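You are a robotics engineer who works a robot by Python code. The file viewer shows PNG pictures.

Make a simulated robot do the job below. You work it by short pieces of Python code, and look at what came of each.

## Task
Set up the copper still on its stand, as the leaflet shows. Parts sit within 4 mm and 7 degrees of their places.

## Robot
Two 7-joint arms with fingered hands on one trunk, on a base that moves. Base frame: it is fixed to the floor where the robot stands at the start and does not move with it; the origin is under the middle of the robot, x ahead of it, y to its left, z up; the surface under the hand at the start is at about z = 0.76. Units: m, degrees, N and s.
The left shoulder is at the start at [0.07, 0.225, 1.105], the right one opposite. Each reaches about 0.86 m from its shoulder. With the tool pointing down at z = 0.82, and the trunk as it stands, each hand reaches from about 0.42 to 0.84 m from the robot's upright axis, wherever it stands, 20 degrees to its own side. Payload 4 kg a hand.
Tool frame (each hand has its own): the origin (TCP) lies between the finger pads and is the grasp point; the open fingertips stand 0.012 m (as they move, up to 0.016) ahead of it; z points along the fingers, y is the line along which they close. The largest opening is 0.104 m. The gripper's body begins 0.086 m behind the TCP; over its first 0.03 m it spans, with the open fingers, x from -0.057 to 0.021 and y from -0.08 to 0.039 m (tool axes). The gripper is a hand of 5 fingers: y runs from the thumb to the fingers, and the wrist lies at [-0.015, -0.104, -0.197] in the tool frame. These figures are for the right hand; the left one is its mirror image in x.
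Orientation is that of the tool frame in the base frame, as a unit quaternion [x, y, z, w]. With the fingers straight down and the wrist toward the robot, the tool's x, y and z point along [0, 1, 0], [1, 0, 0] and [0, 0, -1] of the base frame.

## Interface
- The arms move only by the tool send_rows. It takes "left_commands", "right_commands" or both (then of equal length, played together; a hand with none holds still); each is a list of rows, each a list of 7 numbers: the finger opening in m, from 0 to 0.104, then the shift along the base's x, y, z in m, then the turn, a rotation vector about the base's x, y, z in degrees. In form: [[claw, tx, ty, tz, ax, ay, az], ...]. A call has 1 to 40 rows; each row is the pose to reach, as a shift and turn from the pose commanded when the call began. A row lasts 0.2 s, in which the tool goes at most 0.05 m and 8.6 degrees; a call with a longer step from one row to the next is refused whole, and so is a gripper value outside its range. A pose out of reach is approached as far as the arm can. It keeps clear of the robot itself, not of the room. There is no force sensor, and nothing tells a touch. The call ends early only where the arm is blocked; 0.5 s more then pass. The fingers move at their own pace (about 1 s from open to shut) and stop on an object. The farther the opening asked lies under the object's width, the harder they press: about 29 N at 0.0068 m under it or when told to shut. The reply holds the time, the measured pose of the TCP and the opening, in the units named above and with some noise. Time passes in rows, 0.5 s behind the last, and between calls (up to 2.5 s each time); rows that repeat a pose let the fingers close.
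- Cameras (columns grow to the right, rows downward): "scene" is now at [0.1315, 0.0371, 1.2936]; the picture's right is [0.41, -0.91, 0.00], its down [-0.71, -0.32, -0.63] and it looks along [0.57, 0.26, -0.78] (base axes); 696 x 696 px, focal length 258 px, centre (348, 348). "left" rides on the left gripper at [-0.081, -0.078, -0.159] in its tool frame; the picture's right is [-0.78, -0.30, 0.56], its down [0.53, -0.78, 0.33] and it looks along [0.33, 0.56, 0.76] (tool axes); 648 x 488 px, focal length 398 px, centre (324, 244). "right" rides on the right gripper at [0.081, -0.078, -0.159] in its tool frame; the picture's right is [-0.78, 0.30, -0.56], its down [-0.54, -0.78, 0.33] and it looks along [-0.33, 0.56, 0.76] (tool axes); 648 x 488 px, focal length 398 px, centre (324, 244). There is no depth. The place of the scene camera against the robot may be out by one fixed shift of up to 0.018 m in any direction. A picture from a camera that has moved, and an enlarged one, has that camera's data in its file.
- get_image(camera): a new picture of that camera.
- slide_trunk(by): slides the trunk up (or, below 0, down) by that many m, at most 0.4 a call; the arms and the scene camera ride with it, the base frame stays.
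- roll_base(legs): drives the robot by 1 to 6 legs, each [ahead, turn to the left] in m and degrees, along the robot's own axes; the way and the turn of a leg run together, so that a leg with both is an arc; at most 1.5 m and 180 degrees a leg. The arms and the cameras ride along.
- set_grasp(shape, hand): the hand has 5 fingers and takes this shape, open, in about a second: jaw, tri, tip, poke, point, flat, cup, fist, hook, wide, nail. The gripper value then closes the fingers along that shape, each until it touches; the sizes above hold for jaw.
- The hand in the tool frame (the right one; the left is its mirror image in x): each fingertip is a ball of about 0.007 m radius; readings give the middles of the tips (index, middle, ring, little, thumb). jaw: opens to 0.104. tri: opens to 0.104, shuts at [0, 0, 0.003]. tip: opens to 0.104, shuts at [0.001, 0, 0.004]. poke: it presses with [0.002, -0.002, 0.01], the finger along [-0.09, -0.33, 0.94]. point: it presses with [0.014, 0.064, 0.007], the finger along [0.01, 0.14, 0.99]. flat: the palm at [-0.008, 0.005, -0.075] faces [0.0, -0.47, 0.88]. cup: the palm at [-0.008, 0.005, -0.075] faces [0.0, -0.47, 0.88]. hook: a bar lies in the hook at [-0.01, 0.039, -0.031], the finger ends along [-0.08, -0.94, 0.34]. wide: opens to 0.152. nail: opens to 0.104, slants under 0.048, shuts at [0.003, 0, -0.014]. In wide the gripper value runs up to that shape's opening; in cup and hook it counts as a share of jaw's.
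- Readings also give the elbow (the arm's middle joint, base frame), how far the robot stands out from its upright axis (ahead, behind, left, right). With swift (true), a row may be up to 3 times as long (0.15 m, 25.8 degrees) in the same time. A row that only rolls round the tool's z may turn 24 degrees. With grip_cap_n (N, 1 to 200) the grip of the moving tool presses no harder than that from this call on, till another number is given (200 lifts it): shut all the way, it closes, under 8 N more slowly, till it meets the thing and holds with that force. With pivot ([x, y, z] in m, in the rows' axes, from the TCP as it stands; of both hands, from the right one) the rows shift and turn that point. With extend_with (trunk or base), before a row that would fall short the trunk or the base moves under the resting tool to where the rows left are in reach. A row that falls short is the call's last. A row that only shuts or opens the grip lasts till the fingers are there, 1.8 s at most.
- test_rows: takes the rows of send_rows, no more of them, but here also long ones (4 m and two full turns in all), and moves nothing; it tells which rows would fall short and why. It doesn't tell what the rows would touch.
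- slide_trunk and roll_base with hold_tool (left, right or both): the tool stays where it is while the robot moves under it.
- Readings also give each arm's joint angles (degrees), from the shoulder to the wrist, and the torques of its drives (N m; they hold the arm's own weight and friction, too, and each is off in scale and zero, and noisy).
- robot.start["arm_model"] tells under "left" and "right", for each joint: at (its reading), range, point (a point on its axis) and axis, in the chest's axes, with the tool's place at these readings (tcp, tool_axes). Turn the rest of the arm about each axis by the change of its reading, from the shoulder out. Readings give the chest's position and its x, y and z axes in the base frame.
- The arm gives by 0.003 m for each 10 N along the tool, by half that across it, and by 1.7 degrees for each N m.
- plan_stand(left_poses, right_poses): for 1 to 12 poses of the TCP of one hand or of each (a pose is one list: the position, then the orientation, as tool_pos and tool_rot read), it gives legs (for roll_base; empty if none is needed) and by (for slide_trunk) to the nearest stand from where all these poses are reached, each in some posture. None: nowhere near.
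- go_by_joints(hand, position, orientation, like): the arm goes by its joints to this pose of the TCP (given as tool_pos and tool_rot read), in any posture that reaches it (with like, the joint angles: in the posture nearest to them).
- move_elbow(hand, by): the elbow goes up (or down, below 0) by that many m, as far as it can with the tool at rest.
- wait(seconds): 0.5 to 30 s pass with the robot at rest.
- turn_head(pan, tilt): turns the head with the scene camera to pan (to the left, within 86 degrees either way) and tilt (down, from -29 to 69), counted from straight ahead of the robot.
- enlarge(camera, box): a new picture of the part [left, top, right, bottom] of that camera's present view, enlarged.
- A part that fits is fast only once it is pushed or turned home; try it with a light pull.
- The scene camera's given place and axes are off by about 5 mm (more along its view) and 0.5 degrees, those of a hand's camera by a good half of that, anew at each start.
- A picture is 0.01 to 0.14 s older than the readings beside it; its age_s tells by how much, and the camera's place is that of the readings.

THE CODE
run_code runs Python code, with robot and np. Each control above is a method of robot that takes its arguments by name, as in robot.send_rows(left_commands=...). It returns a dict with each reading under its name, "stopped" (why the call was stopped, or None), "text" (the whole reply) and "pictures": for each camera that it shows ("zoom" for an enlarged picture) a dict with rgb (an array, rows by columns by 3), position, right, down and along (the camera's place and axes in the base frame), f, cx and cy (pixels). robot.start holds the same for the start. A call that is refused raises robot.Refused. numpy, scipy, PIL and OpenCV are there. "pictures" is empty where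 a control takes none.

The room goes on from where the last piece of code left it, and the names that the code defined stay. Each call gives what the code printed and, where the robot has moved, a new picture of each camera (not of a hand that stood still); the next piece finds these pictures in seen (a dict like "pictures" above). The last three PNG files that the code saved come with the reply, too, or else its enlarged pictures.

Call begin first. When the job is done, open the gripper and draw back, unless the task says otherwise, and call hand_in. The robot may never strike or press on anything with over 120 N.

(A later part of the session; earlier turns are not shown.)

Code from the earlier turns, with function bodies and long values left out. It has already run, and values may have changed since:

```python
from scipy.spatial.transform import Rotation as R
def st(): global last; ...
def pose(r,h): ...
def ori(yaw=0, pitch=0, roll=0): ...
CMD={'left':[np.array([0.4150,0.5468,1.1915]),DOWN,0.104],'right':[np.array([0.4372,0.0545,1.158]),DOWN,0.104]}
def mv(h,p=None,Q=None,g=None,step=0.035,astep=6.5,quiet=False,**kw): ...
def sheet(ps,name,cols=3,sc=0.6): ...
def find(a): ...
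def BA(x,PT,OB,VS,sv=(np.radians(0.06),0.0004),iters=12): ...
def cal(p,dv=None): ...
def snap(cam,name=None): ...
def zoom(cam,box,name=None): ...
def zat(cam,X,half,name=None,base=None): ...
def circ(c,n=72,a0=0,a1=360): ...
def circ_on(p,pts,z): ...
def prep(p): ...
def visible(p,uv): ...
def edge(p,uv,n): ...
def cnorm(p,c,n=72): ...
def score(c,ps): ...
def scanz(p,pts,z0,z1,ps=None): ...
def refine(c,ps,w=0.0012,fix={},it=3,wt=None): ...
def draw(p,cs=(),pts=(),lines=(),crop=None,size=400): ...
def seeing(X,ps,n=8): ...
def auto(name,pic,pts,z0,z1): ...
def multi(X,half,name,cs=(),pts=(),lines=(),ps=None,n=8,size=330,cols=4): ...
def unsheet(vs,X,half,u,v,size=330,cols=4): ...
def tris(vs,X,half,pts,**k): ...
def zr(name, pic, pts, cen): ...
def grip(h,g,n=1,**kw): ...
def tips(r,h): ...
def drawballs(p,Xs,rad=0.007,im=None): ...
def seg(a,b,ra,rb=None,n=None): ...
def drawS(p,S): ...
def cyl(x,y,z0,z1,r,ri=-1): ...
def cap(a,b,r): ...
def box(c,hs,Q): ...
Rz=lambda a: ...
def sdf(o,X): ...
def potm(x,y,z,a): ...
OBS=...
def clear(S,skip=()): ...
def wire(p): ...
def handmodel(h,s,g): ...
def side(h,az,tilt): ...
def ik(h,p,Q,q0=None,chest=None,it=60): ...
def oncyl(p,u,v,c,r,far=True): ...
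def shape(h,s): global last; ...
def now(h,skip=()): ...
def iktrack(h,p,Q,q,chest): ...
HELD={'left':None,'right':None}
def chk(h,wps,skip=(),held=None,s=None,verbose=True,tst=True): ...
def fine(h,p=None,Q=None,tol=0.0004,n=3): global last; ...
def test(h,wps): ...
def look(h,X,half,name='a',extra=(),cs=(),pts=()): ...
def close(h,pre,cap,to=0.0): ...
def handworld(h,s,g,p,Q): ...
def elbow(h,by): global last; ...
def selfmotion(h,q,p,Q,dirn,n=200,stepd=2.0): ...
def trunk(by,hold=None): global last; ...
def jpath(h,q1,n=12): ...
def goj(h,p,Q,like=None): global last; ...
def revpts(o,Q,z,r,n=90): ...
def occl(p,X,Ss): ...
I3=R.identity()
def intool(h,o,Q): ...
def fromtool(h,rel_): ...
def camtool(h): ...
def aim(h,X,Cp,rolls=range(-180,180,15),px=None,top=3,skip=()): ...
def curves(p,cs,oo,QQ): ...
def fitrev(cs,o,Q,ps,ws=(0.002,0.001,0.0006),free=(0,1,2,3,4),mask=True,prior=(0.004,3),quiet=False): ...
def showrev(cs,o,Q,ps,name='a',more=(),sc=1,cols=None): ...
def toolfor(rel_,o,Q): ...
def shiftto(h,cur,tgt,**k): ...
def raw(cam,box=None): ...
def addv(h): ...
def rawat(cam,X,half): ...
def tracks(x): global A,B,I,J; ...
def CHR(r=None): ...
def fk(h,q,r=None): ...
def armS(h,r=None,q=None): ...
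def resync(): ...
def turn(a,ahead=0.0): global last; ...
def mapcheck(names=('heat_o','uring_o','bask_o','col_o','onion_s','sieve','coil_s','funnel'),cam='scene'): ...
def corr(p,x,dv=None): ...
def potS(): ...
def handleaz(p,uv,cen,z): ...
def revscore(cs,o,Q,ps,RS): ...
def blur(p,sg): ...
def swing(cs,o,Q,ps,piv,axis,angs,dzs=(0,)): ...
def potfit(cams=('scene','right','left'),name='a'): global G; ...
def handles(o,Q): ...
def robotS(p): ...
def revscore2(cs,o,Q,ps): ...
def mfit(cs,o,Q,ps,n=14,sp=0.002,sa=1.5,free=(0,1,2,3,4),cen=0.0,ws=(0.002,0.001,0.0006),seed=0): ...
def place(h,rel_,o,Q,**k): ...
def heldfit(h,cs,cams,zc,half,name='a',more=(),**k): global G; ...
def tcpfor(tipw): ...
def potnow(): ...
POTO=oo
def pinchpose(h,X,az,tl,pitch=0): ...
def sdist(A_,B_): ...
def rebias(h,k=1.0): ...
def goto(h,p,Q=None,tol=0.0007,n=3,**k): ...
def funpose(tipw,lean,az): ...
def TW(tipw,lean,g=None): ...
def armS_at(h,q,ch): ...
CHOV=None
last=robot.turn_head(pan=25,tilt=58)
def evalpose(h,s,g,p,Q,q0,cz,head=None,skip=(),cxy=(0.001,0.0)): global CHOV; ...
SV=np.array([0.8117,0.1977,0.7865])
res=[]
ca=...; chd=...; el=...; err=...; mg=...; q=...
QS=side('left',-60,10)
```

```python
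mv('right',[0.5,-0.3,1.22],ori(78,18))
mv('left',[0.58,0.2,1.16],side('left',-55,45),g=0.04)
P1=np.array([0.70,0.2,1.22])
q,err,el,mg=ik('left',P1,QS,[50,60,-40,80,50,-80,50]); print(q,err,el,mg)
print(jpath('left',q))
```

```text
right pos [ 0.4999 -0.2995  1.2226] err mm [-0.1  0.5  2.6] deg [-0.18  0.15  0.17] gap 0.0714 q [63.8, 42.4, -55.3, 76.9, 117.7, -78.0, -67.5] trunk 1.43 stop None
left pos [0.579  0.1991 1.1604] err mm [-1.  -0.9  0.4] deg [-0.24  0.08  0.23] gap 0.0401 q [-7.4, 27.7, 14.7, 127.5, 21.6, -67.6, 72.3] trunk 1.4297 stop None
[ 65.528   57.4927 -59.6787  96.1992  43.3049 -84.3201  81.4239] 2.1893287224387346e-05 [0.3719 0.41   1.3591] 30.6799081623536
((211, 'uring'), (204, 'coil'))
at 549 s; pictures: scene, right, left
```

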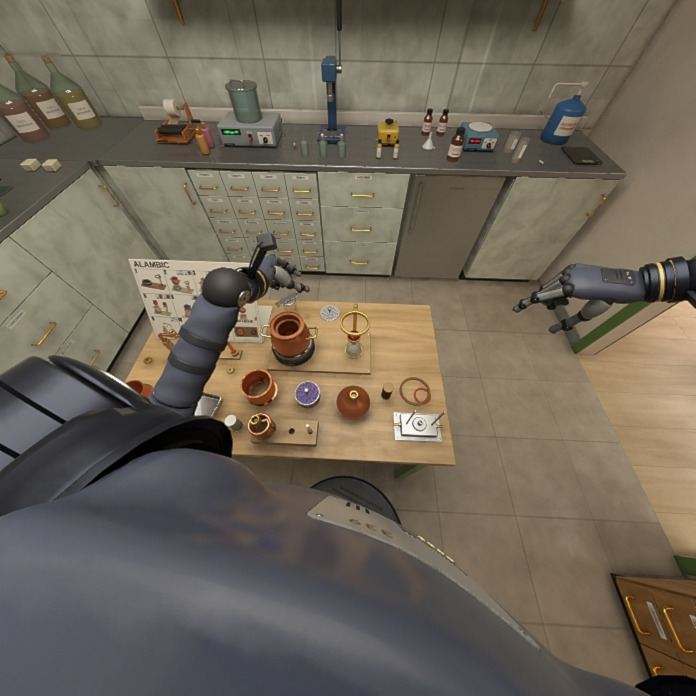

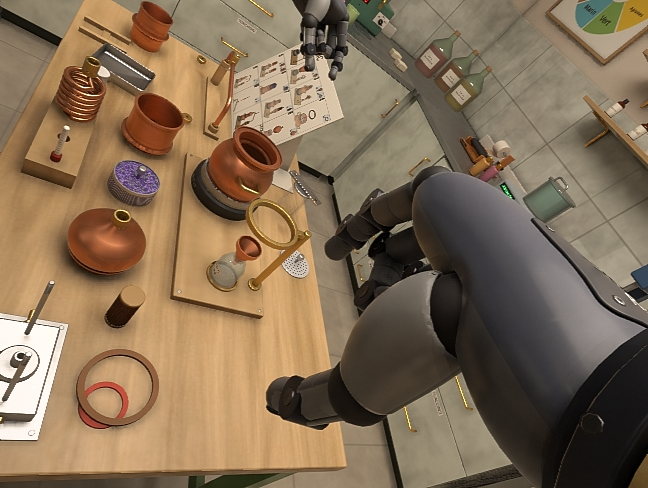

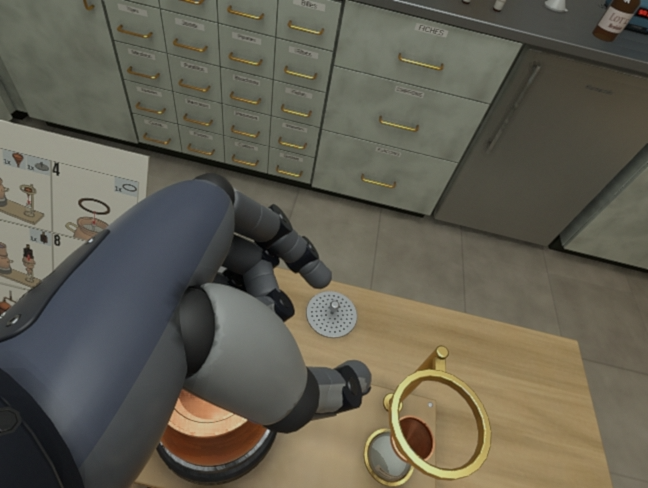

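```python
goj('left',P1,QS,list(q))
trunk(-0.18)
st()
now('left'); now('right')
chk('left',[([0.76,0.198,0.95],QS,0.04),([0.80,0.198,0.86],QS,0.04),(SV+[0,0,0.03],QS,0.04),(SV,QS,0.04)],skip=['sieve'])
```

```text
left pos [0.7014 0.1994 1.2206] err mm [ 1.4 -0.6  0.6] deg [ 0.23 -0.2   0.05] gap 0.0397 q [63.5, 56.8, -56.9, 96.2, 41.9, -85.2, 80.5] trunk 1.4303 stop None
left hand [(267, 'uring'), (268, 'post'), (290, 'leaflet'), (293, 'pot')] arm [(404, 'pot'), (405, 'coil')] elbow [0.3726, 0.4089, 1.3532]
left pos [0.6996 0.1989 1.0392] err mm [-0.4 -1.1 -0.8] deg [ 0.23 -0.2   0.05] gap 0.0397 q [63.5, 56.7, -56.9, 96.1, 41.9, -85.2, 80.5] trunk 1.2514 stop None
right pos [ 0.4994 -0.2998  1.042 ] err mm [-0.6  0.2  2. ] deg [-0.17  0.17  0.06] gap 0.0714 q [64.1, 42.6, -56.0, 76.9, 118.2, -77.7, -67.8] trunk 1.2514 stop None
left hand [(103, 'uring'), (121, 'post'), (124, 'pot'), (178, 'funnel')] arm [(232, 'pot'), (233, 'coil')] elbow [0.373, 0.4077, 1.1741]
right hand [(164, 'fixture'), (261, 'table'), (274, 'brown'), (310, 'uring')] arm [(311, 'fixture'), (379, 'table')] elbow [0.1747, -0.5003, 1.1491]
[0.76  0.198 0.95 ] hand [(86, 'uring'), (90, 'pot'), (92, 'post')] arm [(154, 'uring')] held [] ik 0.0 [ 60  48 -60  76  37 -71  77]
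[0.8   0.198 0.86 ] hand [(40, 'jar'), (69, 'post'), (74, 'uring')] arm [(81, 'uring')] held [] ik 0.0 [ 58  37 -62  52  34 -55  73]
[0.812 0.198 0.816] hand [(32, 'jar'), (45, 'table'), (47, 'post')] arm [(56, 'uring')] held [] ik 0.0 [ 58  30 -63  37  34 -46  70]
[0.812 0.198 0.786] hand [(15, 'table'), (28, 'jar'), (37, 'post')] arm [(37, 'pot')] held [] ik 0.0 [ 57  25 -63  27  35 -40  67]
every row is in reach
at 557 s; pictures: scene, right, left
```

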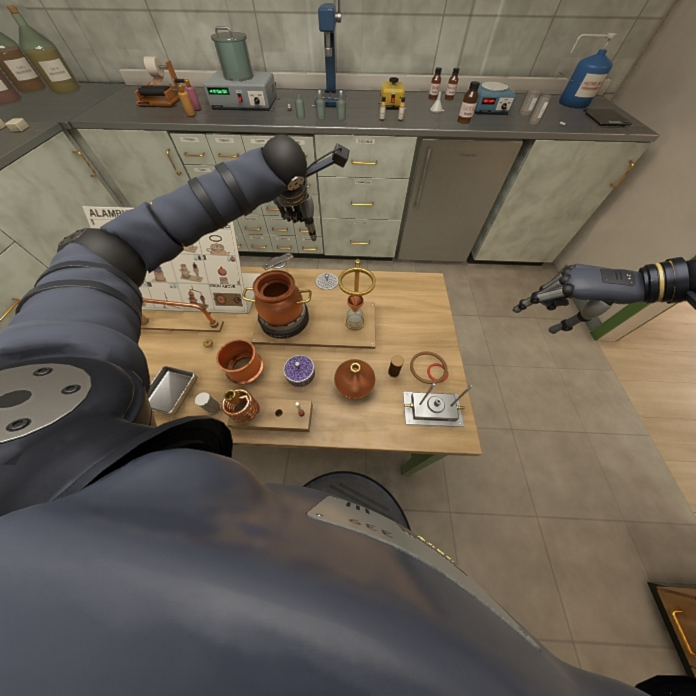

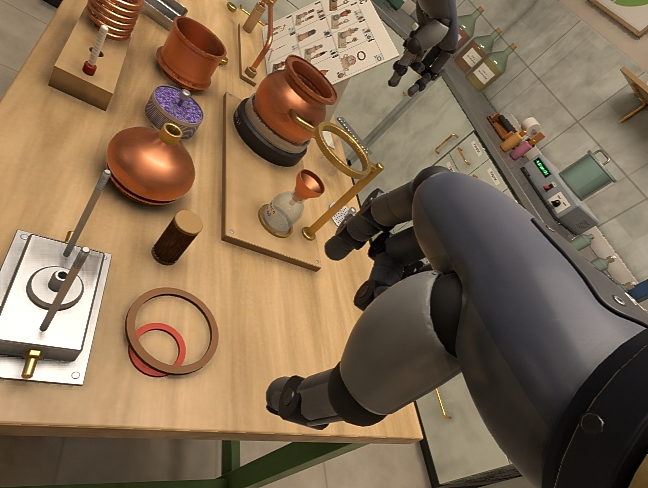

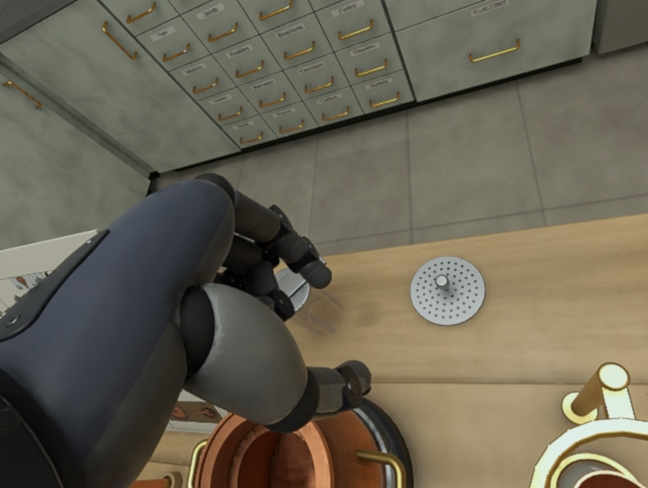

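```python
mv('left',[0.76,0.198,0.95],QS,quiet=True)
mv('left',[0.80,0.198,0.87],QS,quiet=True)
pa=zat('left',[0.8117,0.1977,0.775],0.055)
goto('left',SV+[0,0,0.035],QS)
pb=zat('left',[0.8117,0.1977,0.775],0.055)
ps_=zat('scene',[0.8117,0.1977,0.775],0.06)
cs=[[0.8117,0.1977,0.764,0.0413],[0.8117,0.1977,0.793,0.007],[0.8117,0.1977,0.780,0.007]]
sheet([draw(p,cs) for p in (pa,pb,ps_)],'a',3,0.75)
now('left')
```

```text
left pos [0.8134 0.1994 0.8206] err mm [ 1.7  1.7 -0.9] deg [ 0.23 -0.2   0.05] gap 0.0397 q [57.5, 30.1, -61.5, 38.8, 33.1, -47.4, 69.5] trunk 1.251 stop None
left hand [(23, 'sieve'), (32, 'jar'), (49, 'table'), (50, 'post')] arm [(59, 'uring'), (61, 'pot')] elbow [0.4124, 0.2748, 1.0999]
at 564 s; pictures: scene, left, a.png
```

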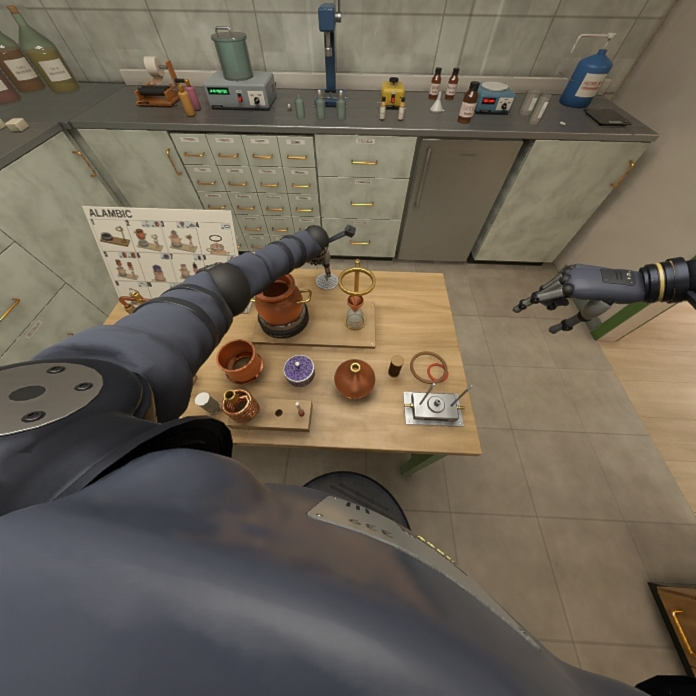

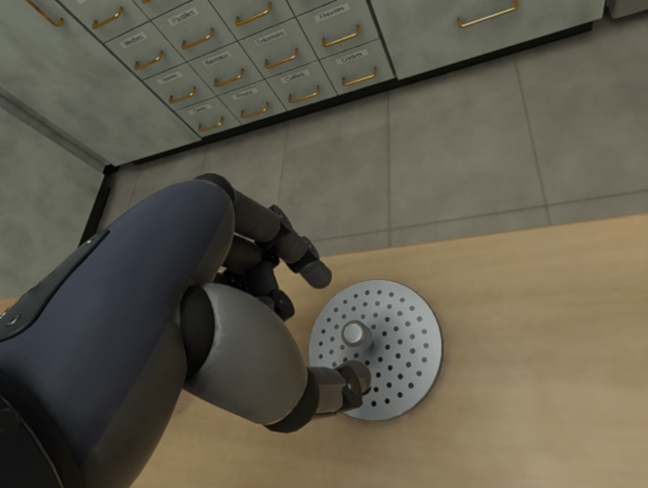

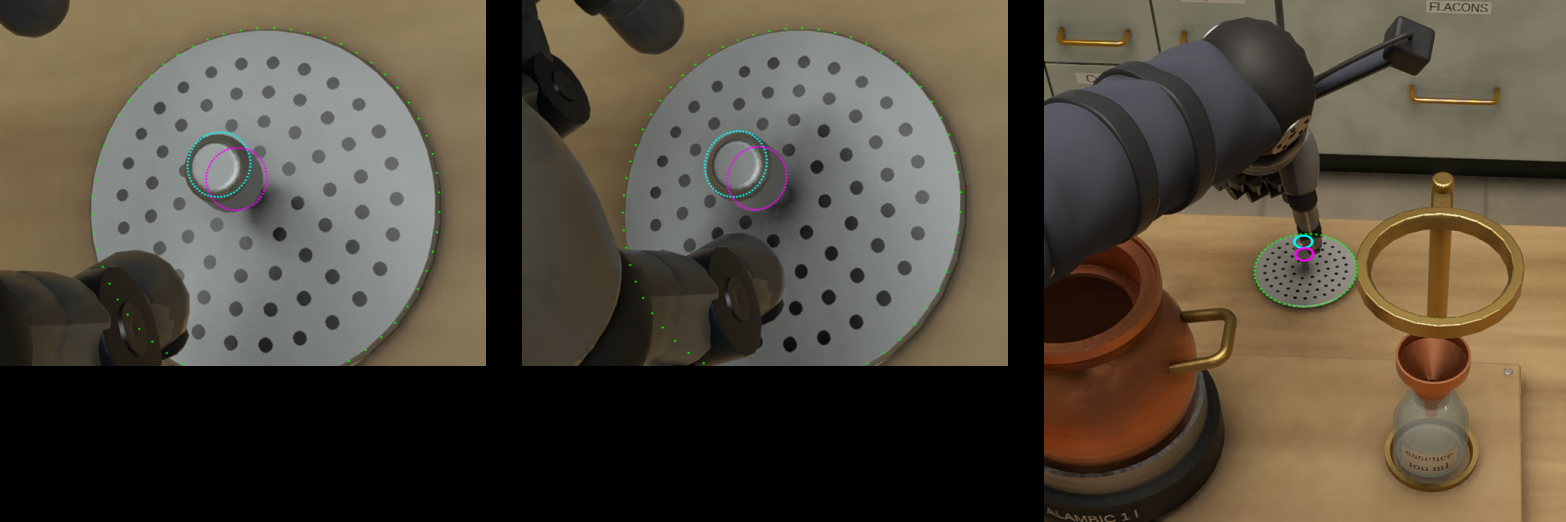

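```python
pg,Qg=pinchpose('left',[0.8116,0.1979,0.7862],-60,10); print(pg)
goto('left',pg,Qg,step=0.012)
print(tips(last,'left'))
pb=zat('left',[0.8117,0.1977,0.785],0.04)
sheet([draw(pb,cs,pts=[tips(last,'left')[0],tips(last,'left')[4]])],'a',1,1)
```

```text
[0.8113 0.1984 0.7892]
left pos [0.8106 0.1992 0.7902] err mm [-0.7  0.8  1. ] deg [ 0.23 -0.2   0.05] gap 0.0397 q [56.9, 25.6, -61.0, 29.4, 33.0, -41.4, 67.4] trunk 1.251 stop None
[[0.834  0.2126 0.7868]
 [0.7981 0.2126 0.8345]
 [0.7871 0.224  0.8405]
 [0.7798 0.2353 0.8447]
 [0.7858 0.1844 0.7878]]
at 566 s; pictures: scene, left, a.png
```

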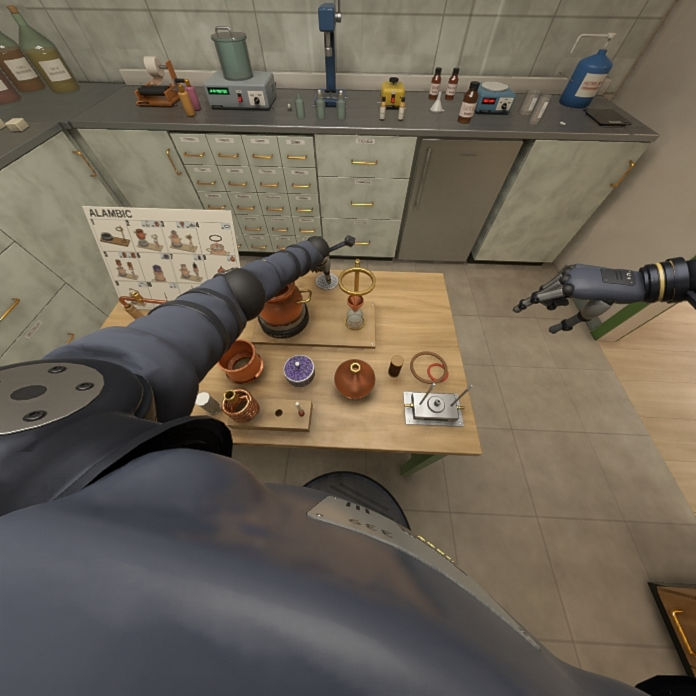

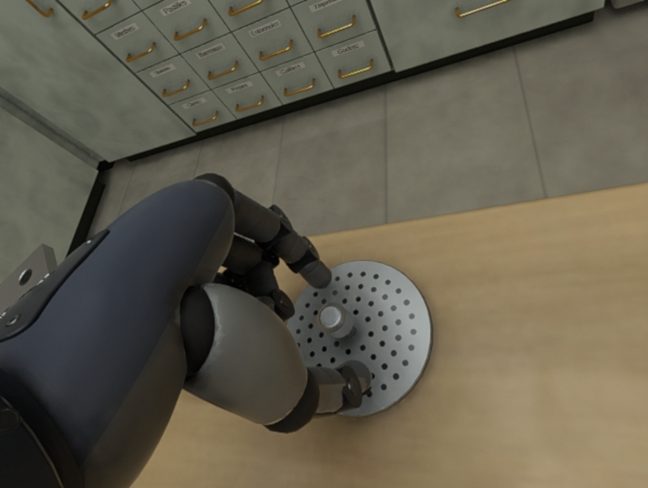

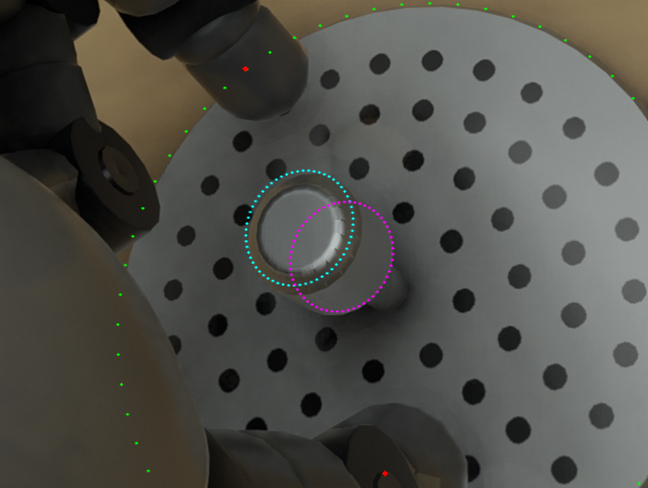

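```python
mv('left',CMD['left'][0]+[0.0013,-0.0012,-0.0008],Qg)
t=tips(last,'left'); print((t[0]+t[4])/2)
close('left',0.02,8)
t=tips(last,'left'); print(t[0],t[4],(t[0]+t[4])/2)
pb=zat('left',[0.8117,0.1977,0.785],0.04)
mv('left',CMD['left'][0]+[0,0,0.015],step=0.006)
pc=zat('left',[0.8117,0.1977,0.795],0.05); pd_=zat('scene',[0.8117,0.1977,0.795],0.06)
sheet([draw(pb,cs),draw(pc,[]),draw(pd_,[])],'a',3,0.75)
```

```text
left pos [0.8128 0.1959 0.7889] err mm [ 0.2 -1.3  0.5] deg [ 0.23 -0.2   0.05] gap 0.0397 q [57.3, 24.6, -61.0, 27.5, 33.2, -40.7, 66.8] trunk 1.251 stop None
[0.8121 0.1952 0.786 ]
left pos [0.8127 0.1963 0.7888] err mm [ 0.1 -0.9  0.4] deg [ 0.23 -0.2   0.05] gap 0.0136 q [57.3, 24.7, -61.0, 27.6, 33.2, -40.8, 66.8] trunk 1.251 stop None
[[-0.001, 0.0121, 0.0035], [0.0077, -0.0027, -0.058], [0.0249, -0.0056, -0.0643], [0.0364, -0.0058, -0.0708], [-0.0005, -0.0122, 0.002]]
[0.824  0.201  0.7856] [0.8026 0.1895 0.7869] [0.8133 0.1952 0.7862]
left pos [0.8137 0.1971 0.8028] err mm [ 1.1 -0.1 -0.6] deg [ 0.33 -0.26 -0.04] gap 0.0136 q [57.2, 27.2, -60.7, 33.1, 32.5, -44.1, 68.2] trunk 1.251 stop None
at 572 s; pictures: scene, left, a.png
```

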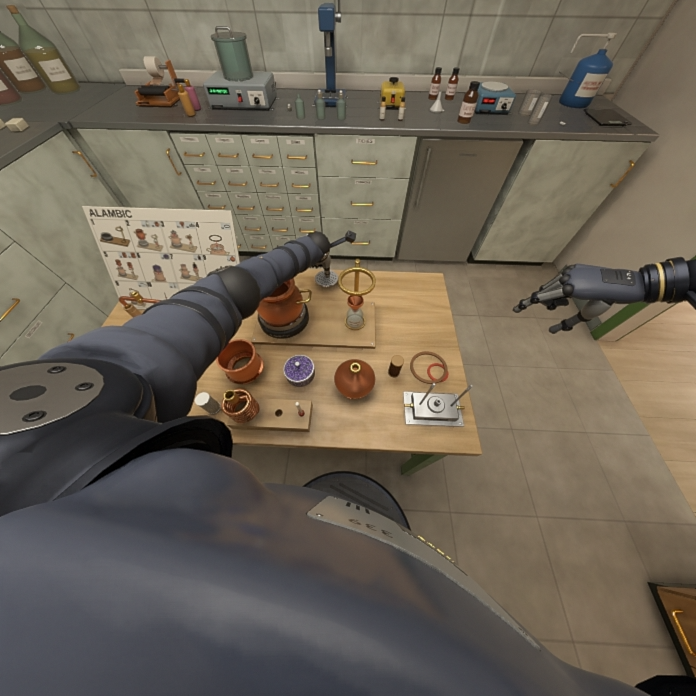

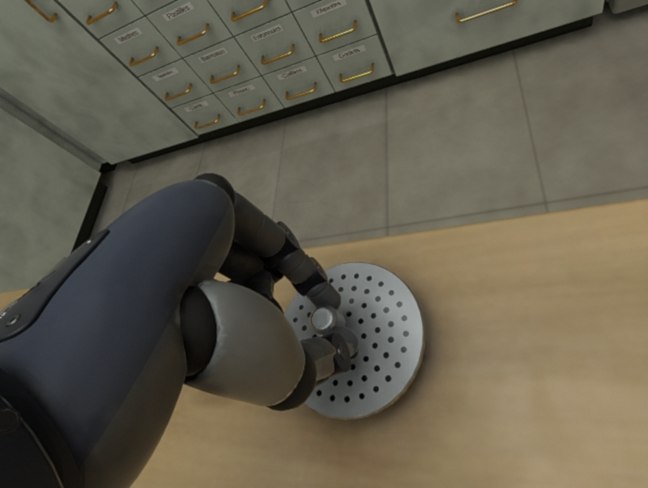

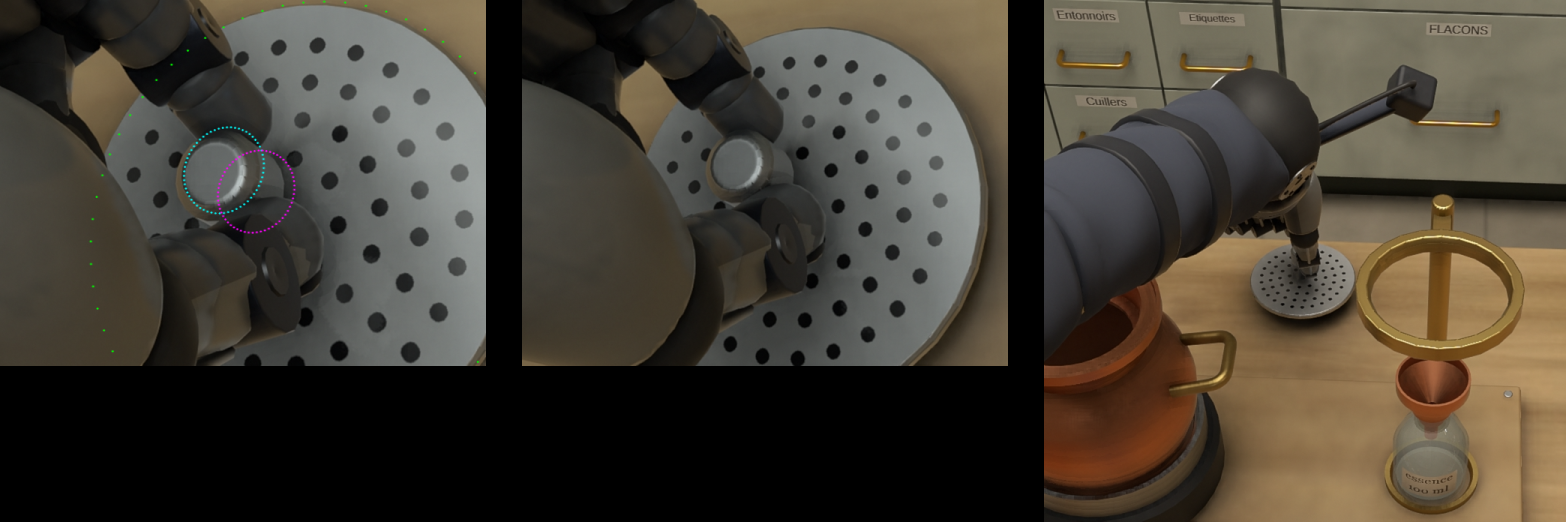

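```python
sv_obs=OBS.pop('sieve')
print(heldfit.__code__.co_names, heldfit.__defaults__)
print(type(HELD['left']), None if HELD['left'] is None else np.array(HELD['left']).shape)
SIE=[(0.004,0.0413,'all'),(0.0325,0.0062,'all')]
p,Q=pose(last,'left')
G=intool('left',np.array([0.8131,0.1978,0.7745]),I3); print(G)
def ring_sph(o,Q,z,r,rad,n=16):
    a=np.linspace(0,2*np.pi,n,endpoint=False)
    return np.c_[o+Q.apply(np.c_[r*np.cos(a),r*np.sin(a),np.full(n,z)]),np.full(n,rad)]
def setheld(h,G,rings):
    o,Q=G
    HELD[h]=np.vstack([ring_sph(np.array(o),Q,z,r,rad) for z,r,rad in rings])
setheld('left',G,[(0.002,0.039,0.003)])
g=CMD['left'][2]
chk('left',[([0.805,0.2,0.87],Qg,g),([0.77,0.21,1.0],Qg,g),([0.605,0.29,1.0],Qg,g),([0.605,0.29,0.965],Qg,g)])
```

```text
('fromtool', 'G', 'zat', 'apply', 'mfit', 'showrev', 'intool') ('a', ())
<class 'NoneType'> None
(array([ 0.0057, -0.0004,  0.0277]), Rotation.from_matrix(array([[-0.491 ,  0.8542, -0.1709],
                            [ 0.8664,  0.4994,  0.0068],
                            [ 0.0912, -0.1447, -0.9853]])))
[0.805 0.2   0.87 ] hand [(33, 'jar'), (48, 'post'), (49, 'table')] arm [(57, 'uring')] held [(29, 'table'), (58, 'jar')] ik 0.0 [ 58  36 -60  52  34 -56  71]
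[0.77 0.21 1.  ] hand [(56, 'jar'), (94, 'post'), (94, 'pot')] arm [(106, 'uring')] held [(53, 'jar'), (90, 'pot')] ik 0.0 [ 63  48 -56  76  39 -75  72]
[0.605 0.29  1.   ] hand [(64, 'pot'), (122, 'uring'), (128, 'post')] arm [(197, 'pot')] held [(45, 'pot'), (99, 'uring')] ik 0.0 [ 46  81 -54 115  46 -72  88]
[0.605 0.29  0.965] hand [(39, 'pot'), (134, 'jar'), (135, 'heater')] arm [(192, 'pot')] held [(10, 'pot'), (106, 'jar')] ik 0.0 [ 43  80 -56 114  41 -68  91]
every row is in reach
at 572 s; pictures: scene
```

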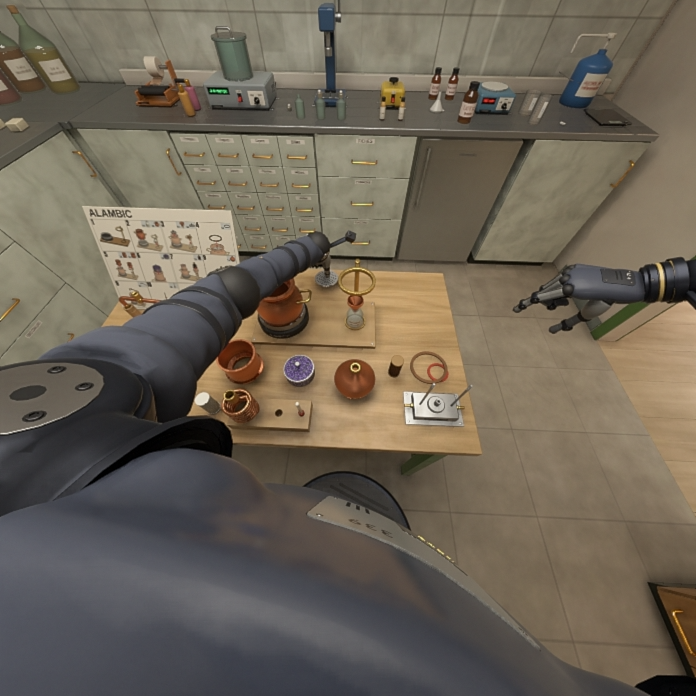

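```python
mv('left',[0.805,0.2,0.87],Qg,step=0.02,quiet=True)
mv('left',[0.77,0.21,1.0],Qg,step=0.025,quiet=True)
mv('left',[0.605,0.29,1.0],Qg,step=0.025)
out=heldfit('left',SIE,['left','scene','right'],0.01,0.065)
print(out, G)
```

```text
1  ,  1.2246,  0.06  ],
       [ 0.2484,  0.4525,  1.2197,  0.06  ],
       [ 0.2685,  0.495 ,  1.2147,  0.06  ],
       [ 0.2685,  0.495 ,  1.2147,  0.062 ],
       [ 0.2932,  0.4709,  1.2122,  0.0602],
       [ 0.3178,  0.4469,  1.2097,  0.0584],
       [ 0.3425,  0.4229,  1.2072,  0.0567],
       [ 0.3671,  0.3989,  1.2047,  0.0549],
       [ 0.3918,  0.3749,  1.2022,  0.0531],
       [ 0.4164,  0.3509,  1.1996,  0.0513],
       [ 0.4411,  0.3269,  1.1971,  0.0496],
       [ 0.4657,  0.3029,  1.1946,  0.0478],
       [ 0.4904,  0.2789,  1.1921,  0.046 ],
       [ 0.491 , -0.293 ,  1.1174,  0.01  ],
       [ 0.4928, -0.2884,  1.1123,  0.01  ],
       [ 0.4946, -0.2838,  1.1071,  0.01  ],
       [ 0.4964, -0.2792,  1.102 ,  0.01  ],
       [ 0.4982, -0.2746,  1.0968,  0.01  ],
       [ 0.5   , -0.27  ,  1.0916,  0.01  ],
       [ 0.5018, -0.2654,  1.0865,  0.01  ],
       [ 0.5018, -0.2654,  1.0865,  0.009 ],
       [ 0.5028, -0.2636,  1.0812,  0.0087],
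       [ 0.5039, -0.2618,  1.0758,  0.0085],
       [ 0.505 , -0.2601,  1.0705,  0.0083],
       [ 0.506 , -0.2583,  1.0652,  0.008 ],
       [ 0.506 , -0.2583,  1.0652,  0.008 ],
       [ 0.5065, -0.2591,  1.0584,  0.0075],
       [ 0.507 , -0.2599,  1.0517,  0.007 ],
       [ 0.5107, -0.2962,  1.1209,  0.01  ],
       [ 0.5108, -0.294 ,  1.1131,  0.01  ],
       [ 0.5108, -0.2919,  1.1054,  0.01  ],
       [ 0.5108, -0.2898,  1.0976,  0.01  ],
       [ 0.5108, -0.2877,  1.0899,  0.01  ],
       [ 0.5108, -0.2856,  1.0822,  0.01  ],
       [ 0.5108, -0.2856,  1.0822,  0.009 ],
       [ 0.5094, -0.2925,  1.0799,  0.009 ],
       [ 0.5079, -0.2993,  1.0777,  0.009 ],
       [ 0.5065, -0.3061,  1.0754,  0.009 ],
       [ 0.5065, -0.3061,  1.0754,  0.008 ],
       [ 0.5055, -0.3106,  1.0789,  0.008 ],
       [ 0.5046, -0.3151,  1.0823,  0.008 ],
       [ 0.5037, -0.3196,  1.0857,  0.008 ],
       [ 0.5286, -0.3035,  1.1218,  0.01  ],
       [ 0.5286, -0.3014,  1.1141,  0.01  ],
       [ 0.5287, -0.2993,  1.1063,  0.01  ],
       [ 0.5287, -0.2972,  1.0986,  0.01  ],
       [ 0.5287, -0.2951,  1.0908,  0.01  ],
       [ 0.5287, -0.293 ,  1.0831,  0.01  ],
       [ 0.5287, -0.293 ,  1.0831,  0.009 ],
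       [ 0.5273, -0.2998,  1.0809,  0.009 ],
       [ 0.5258, -0.3066,  1.0786,  0.009 ],
       [ 0.5244, -0.3134,  1.0764,  0.009 ],
       [ 0.5244, -0.3134,  1.0764,  0.008 ],
       [ 0.5234, -0.3179,  1.0798,  0.008 ],
       [ 0.5225, -0.3224,  1.0832,  0.008 ],
       [ 0.5215, -0.3269,  1.0867,  0.008 ],
       [ 0.5438, -0.3141,  1.1247,  0.01  ],
       [ 0.5438, -0.312 ,  1.117 ,  0.01  ],
       [ 0.5438, -0.3099,  1.1092,  0.01  ],
       [ 0.5438, -0.3078,  1.1015,  0.01  ],
       [ 0.5438, -0.3057,  1.0937,  0.01  ],
       [ 0.5439, -0.3036,  1.086 ,  0.01  ],
       [ 0.5439, -0.3036,  1.086 ,  0.009 ],
       [ 0.5424, -0.3104,  1.0838,  0.009 ],
       [ 0.541 , -0.3172,  1.0815,  0.009 ],
       [ 0.5395, -0.324 ,  1.0793,  0.009 ],
       [ 0.5395, -0.324 ,  1.0793,  0.008 ],
       [ 0.5386, -0.3285,  1.0827,  0.008 ],
       [ 0.5376, -0.333 ,  1.0861,  0.008 ],
       [ 0.5367, -0.3376,  1.0896,  0.008 ],
       [ 0.4856, -0.3568,  1.1159,  0.017 ],
       [ 0.4857, -0.3577,  1.1053,  0.0163],
       [ 0.4857, -0.3586,  1.0947,  0.0155],
       [ 0.4857, -0.3595,  1.0841,  0.0148],
       [ 0.4857, -0.3604,  1.0735,  0.014 ],
       [ 0.4857, -0.3604,  1.0735,  0.011 ],
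       [ 0.4861, -0.3589,  1.0673,  0.0106],
       [ 0.4866, -0.3575,  1.0611,  0.0102],
       [ 0.487 , -0.356 ,  1.0549,  0.0098],
       [ 0.4875, -0.3545,  1.0487,  0.0094],
       [ 0.4879, -0.353 ,  1.0425,  0.009 ],
       [ 0.4879, -0.353 ,  1.0425,  0.009 ],
       [ 0.4889, -0.3491,  1.037 ,  0.0085],
       [ 0.4898, -0.3452,  1.0316,  0.008 ],
       [ 0.4908, -0.3412,  1.0261,  0.0075],
       [ 0.492 , -0.3076,  1.1255,  0.018 ],
       [ 0.49  , -0.321 ,  1.1296,  0.0186],
       [ 0.4881, -0.3344,  1.1336,  0.0192],
       [ 0.4861, -0.3478,  1.1377,  0.0198],
       [ 0.4841, -0.3611,  1.1418,  0.0204],
       [ 0.4822, -0.3745,  1.1458,  0.021 ],
       [ 0.5145, -0.3124,  1.1254,  0.018 ],
       [ 0.5116, -0.3256,  1.1295,  0.0186],
       [ 0.5088, -0.3388,  1.1336,  0.0192],
       [ 0.5059, -0.352 ,  1.1377,  0.0198],
       [ 0.503 , -0.3651,  1.1417,  0.0204],
       [ 0.5002, -0.3783,  1.1458,  0.021 ],
       [ 0.537 , -0.3172,  1.1254,  0.018 ],
       [ 0.5332, -0.3302,  1.1295,  0.0186],
       [ 0.5295, -0.3432,  1.1335,  0.0192],
       [ 0.5257, -0.3561,  1.1376,  0.0198],
       [ 0.5219, -0.3691,  1.1417,  0.0204],
       [ 0.5182, -0.3821,  1.1458,  0.021 ],
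       [ 0.4931, -0.4042,  1.1572,  0.042 ],
       [ 0.4814, -0.4601,  1.1977,  0.048 ]]), 'gr': (array([[[ -0.2683,  -0.5789,  -0.1007, ...,  -3.725 , -11.8425,  -9.6349],
        [  0.0699,   0.1456,  -0.061 , ...,   0.2201,  -9.514 ,  -7.3185],
        [ -0.1254,   0.1985,  -0.1437, ...,   8.3991,   2.0484,  -1.5809],
        ...,
        [  0.1118,  -0.4685,   0.0197, ...,  -0.5766,  -0.3086,  -0.1052],
        [  0.4777,   0.5089,  -0.0611, ...,  -0.4031,   0.1099,   0.0098],
        [  0.24  ,   0.8615,   0.3151, ...,  -0.0675,   0.0771,   0.0079]],

       [[ -0.0764,  -0.78  ,  -0.4892, ...,  -3.6665, -11.8343,  -9.6348],
        [ -0.1917,  -0.4585,  -0.3172, ...,   0.4497,  -9.4917,  -7.3183],
        [ -0.3676,  -0.1259,   0.0101, ...,   8.48  ,   2.052 ,  -1.5812],
        ...,
        [  0.1934,  -0.4771,  -0.1691, ...,  -0.679 ,   0.0376,   0.2197],
        [  0.5627,   0.4778,  -0.5155, ...,  -0.4974,   0.1095,   0.0915],
        [  0.5342,   0.822 ,  -0.4645, ...,  -0.3925,  -0.2738,  -0.0185]],

       [[ -0.0639,  -0.6773,  -0.4297, ...,  -4.2038, -12.3239, -10.0462],
        [ -0.0868,  -0.1028,  -0.0709, ...,  -0.0713,  -9.8014,  -7.562 ],
        [ -0.1947,   0.2424,   0.2949, ...,   8.009 ,   2.089 ,  -1.4408],
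        ...,
        [  0.1154,  -0.4685,   0.0154, ...,  -0.2372,   0.312 ,   0.1645],
        [  0.5593,   0.5089,  -0.1517, ...,  -0.426 ,   0.2038,   0.0959],
        [  0.5346,   0.8612,  -0.0105, ...,  -0.4273,  -0.2697,  -0.0181]]], shape=(3, 488, 648), dtype=float32), array([[[-0.5838, -0.0607,  0.277 , ...,  1.3431,  1.0997,  1.8102],
        [ 0.0615,  0.3288,  0.7951, ..., -1.4104,  5.908 , 12.3223],
        [ 1.2381,  0.9166,  0.5805, ..., -9.8209,  0.186 , 11.2168],
        ...,
        [-0.5614,  0.0998,  0.5527, ...,  0.279 ,  0.4668,  0.8098],
        [ 0.1346,  0.4985,  1.2529, ...,  0.0432,  0.373 ,  0.4854],
        [ 1.7388,  1.5003,  1.8418, ...,  0.1355,  0.105 ,  0.0428]],

       [[ 0.027 ,  0.0893,  0.285 , ...,  1.6802,  1.5152,  2.2294],
        [ 0.2961,  0.1923,  0.83  , ..., -0.9564,  6.3661, 12.7804],
        [ 0.5846,  0.8206,  0.9423, ..., -9.7039,  0.1986, 11.2169],
        ...,
        [-0.643 , -0.121 ,  0.3761, ...,  0.186 ,  0.3494,  0.446 ],
        [ 0.2248,  0.7329,  1.2403, ..., -0.077 , -0.0858, -0.324 ],
        [ 1.8289,  1.7386,  1.9194, ...,  0.0405, -0.2325, -0.4027]],

       [[-0.4187, -0.2567,  0.1641, ...,  1.2227,  1.0736,  1.8315],
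        [-0.496 , -0.3784,  0.3717, ..., -1.8429,  5.6461, 12.5445],
        [ 0.4206,  0.4481,  0.5861, ..., -9.9325, -0.0755, 11.1182],
        ...,
        [-0.5531,  0.1223,  0.5608, ..., -0.2246, -0.335 , -0.1021],
        [ 0.2332,  0.7597,  1.347 , ...,  0.2565, -0.0182, -0.3291],
        [ 1.829 ,  1.7392,  1.9279, ...,  0.4513,  0.1555, -0.0225]]], shape=(3, 488, 648), dtype=float32)), 'mask': array([[255, 255, 255, ..., 255, 255, 255],
       [255, 255, 255, ..., 255, 255, 255],
       [255, 255, 255, ..., 255, 255, 255],
       ...,
       [255, 255, 255, ..., 255, 255, 255],
       [255, 255, 255, ..., 255, 255, 255],
       [255, 255, 255, ..., 255, 255, 255]], shape=(488, 648), dtype=uint8)}]) (array([ 0.0074, -0.0014,  0.0272]), Rotation.from_matrix(array([[-0.4937,  0.8534, -0.1674],
                            [ 0.8664,  0.4993, -0.0098],
                            [ 0.0752, -0.1499, -0.9858]])))
at 579 s; pictures: scene, left, a.png
```

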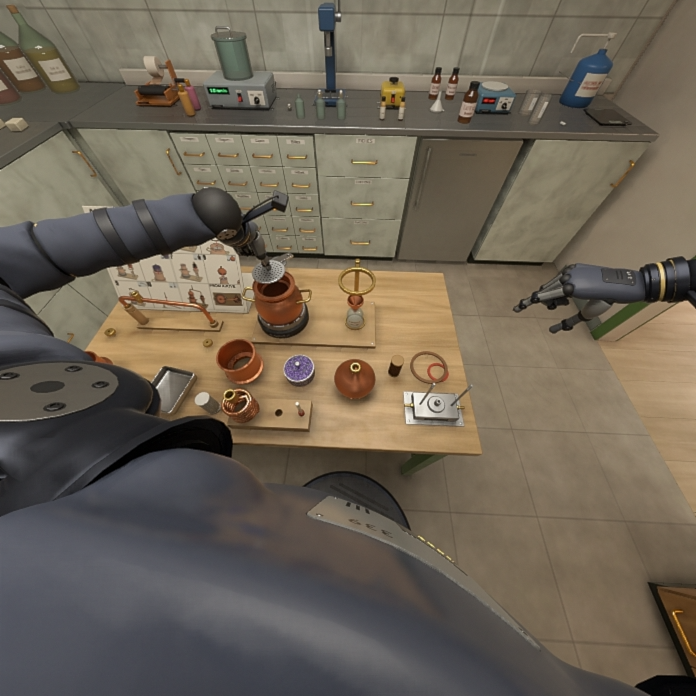

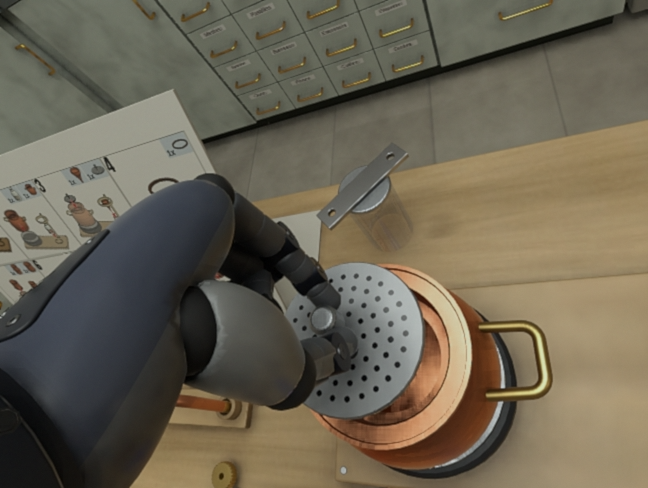

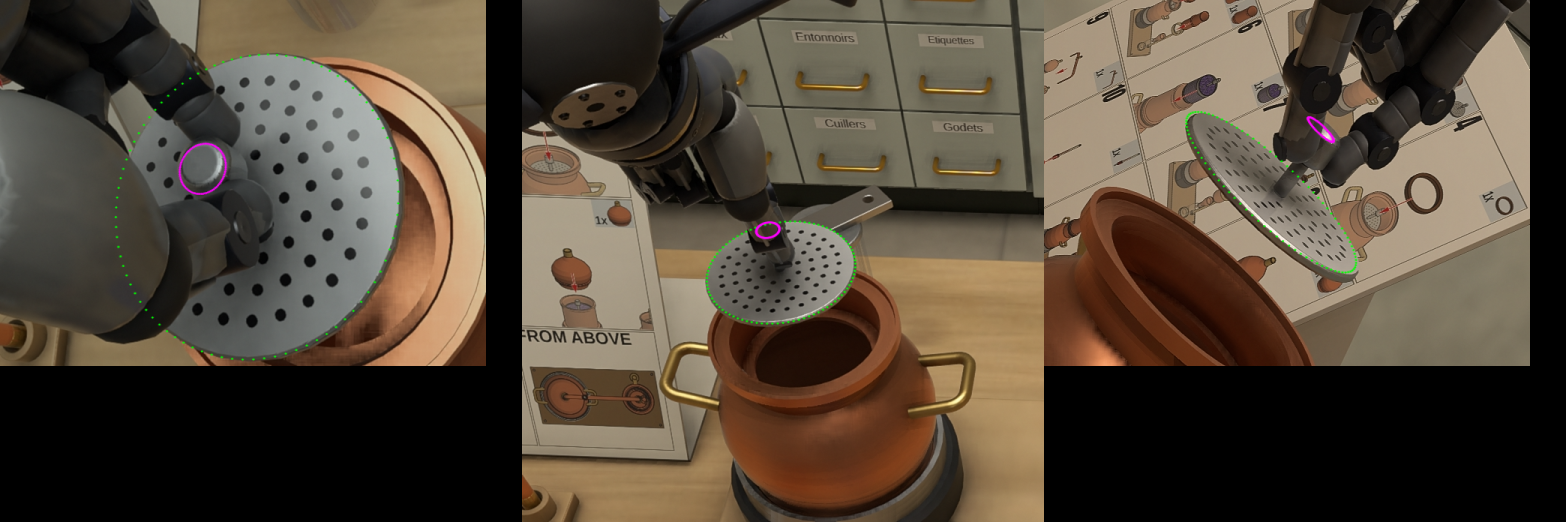

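```python
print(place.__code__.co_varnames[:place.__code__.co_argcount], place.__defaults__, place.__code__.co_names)
def tiltof(Q):
    a=Q.apply([0,0,1]); return np.round(np.degrees([np.arctan2(a[0],a[2]),np.arctan2(a[1],a[2])]),1)
o,Qo=fromtool('left',G); print(o,tiltof(Qo))
def level(Qo):
    a=Qo.apply([0,0,1]); v=np.cross(a,[0,0,1]); n=np.linalg.norm(v)
    return R.from_rotvec(v/n*np.arcsin(n))*Qo if n>1e-9 else Qo
Qup=level(Qo)
pt,Qt=toolfor(G,np.array([0.6051,0.2901,0.934]),Qup)
goto('left',pt,Qt,step=0.012)
LIP=[(0.1141,0.0565,'all'),(0.1141,0.0542,'all'),(0.1111,0.0447,'all')]
o,Qo,ps=heldfit('left',SIE,['left','scene','right'],0.0,0.075)[:3] if False else (None,None,None)
out=heldfit('left',SIE,['left','scene','right'],0.0,0.075); print(type(out),len(out))
ps=out[-1]
o,Qo=fromtool('left',G); print('sieve',o,tiltof(Qo))
for p in ps:
    r_=mfit(LIP,np.array(POTO),I3,[p],free=(0,1)); print('pot',r_[0])
    r_=mfit(SIE,o,Qo,[p],free=(0,1)); print('sieve',r_[0])
showrev(LIP,np.array(POTO),I3,ps,'b')
```

```text
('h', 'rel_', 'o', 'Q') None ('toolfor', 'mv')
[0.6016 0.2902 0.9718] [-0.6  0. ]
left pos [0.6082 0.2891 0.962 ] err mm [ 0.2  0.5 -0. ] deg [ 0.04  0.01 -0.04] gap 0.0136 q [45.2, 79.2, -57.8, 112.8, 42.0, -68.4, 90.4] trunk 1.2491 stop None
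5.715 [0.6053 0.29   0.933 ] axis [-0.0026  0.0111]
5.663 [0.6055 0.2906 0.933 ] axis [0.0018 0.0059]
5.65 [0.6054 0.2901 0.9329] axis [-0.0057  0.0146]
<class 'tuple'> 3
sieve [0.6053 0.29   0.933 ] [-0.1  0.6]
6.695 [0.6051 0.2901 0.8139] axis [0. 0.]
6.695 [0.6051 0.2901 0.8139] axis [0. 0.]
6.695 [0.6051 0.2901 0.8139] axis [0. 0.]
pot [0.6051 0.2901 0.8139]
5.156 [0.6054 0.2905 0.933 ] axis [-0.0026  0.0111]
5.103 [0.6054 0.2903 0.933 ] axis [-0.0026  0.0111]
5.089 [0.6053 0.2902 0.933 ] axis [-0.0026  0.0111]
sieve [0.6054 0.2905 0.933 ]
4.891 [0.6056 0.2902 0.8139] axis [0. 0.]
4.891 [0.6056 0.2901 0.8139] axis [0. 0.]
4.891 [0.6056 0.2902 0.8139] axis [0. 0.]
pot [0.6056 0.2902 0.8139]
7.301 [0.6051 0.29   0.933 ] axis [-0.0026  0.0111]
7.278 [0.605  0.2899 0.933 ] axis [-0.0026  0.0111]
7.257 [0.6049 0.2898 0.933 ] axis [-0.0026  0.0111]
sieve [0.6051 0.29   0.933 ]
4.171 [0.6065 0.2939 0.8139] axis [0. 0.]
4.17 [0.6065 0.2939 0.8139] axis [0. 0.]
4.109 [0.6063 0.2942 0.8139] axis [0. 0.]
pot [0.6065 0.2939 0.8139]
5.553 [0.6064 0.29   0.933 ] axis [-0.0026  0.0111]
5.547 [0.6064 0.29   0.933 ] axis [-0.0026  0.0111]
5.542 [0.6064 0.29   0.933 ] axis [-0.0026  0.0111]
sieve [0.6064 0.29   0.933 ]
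at 581 s; pictures: scene, left, a.png, b.png
```

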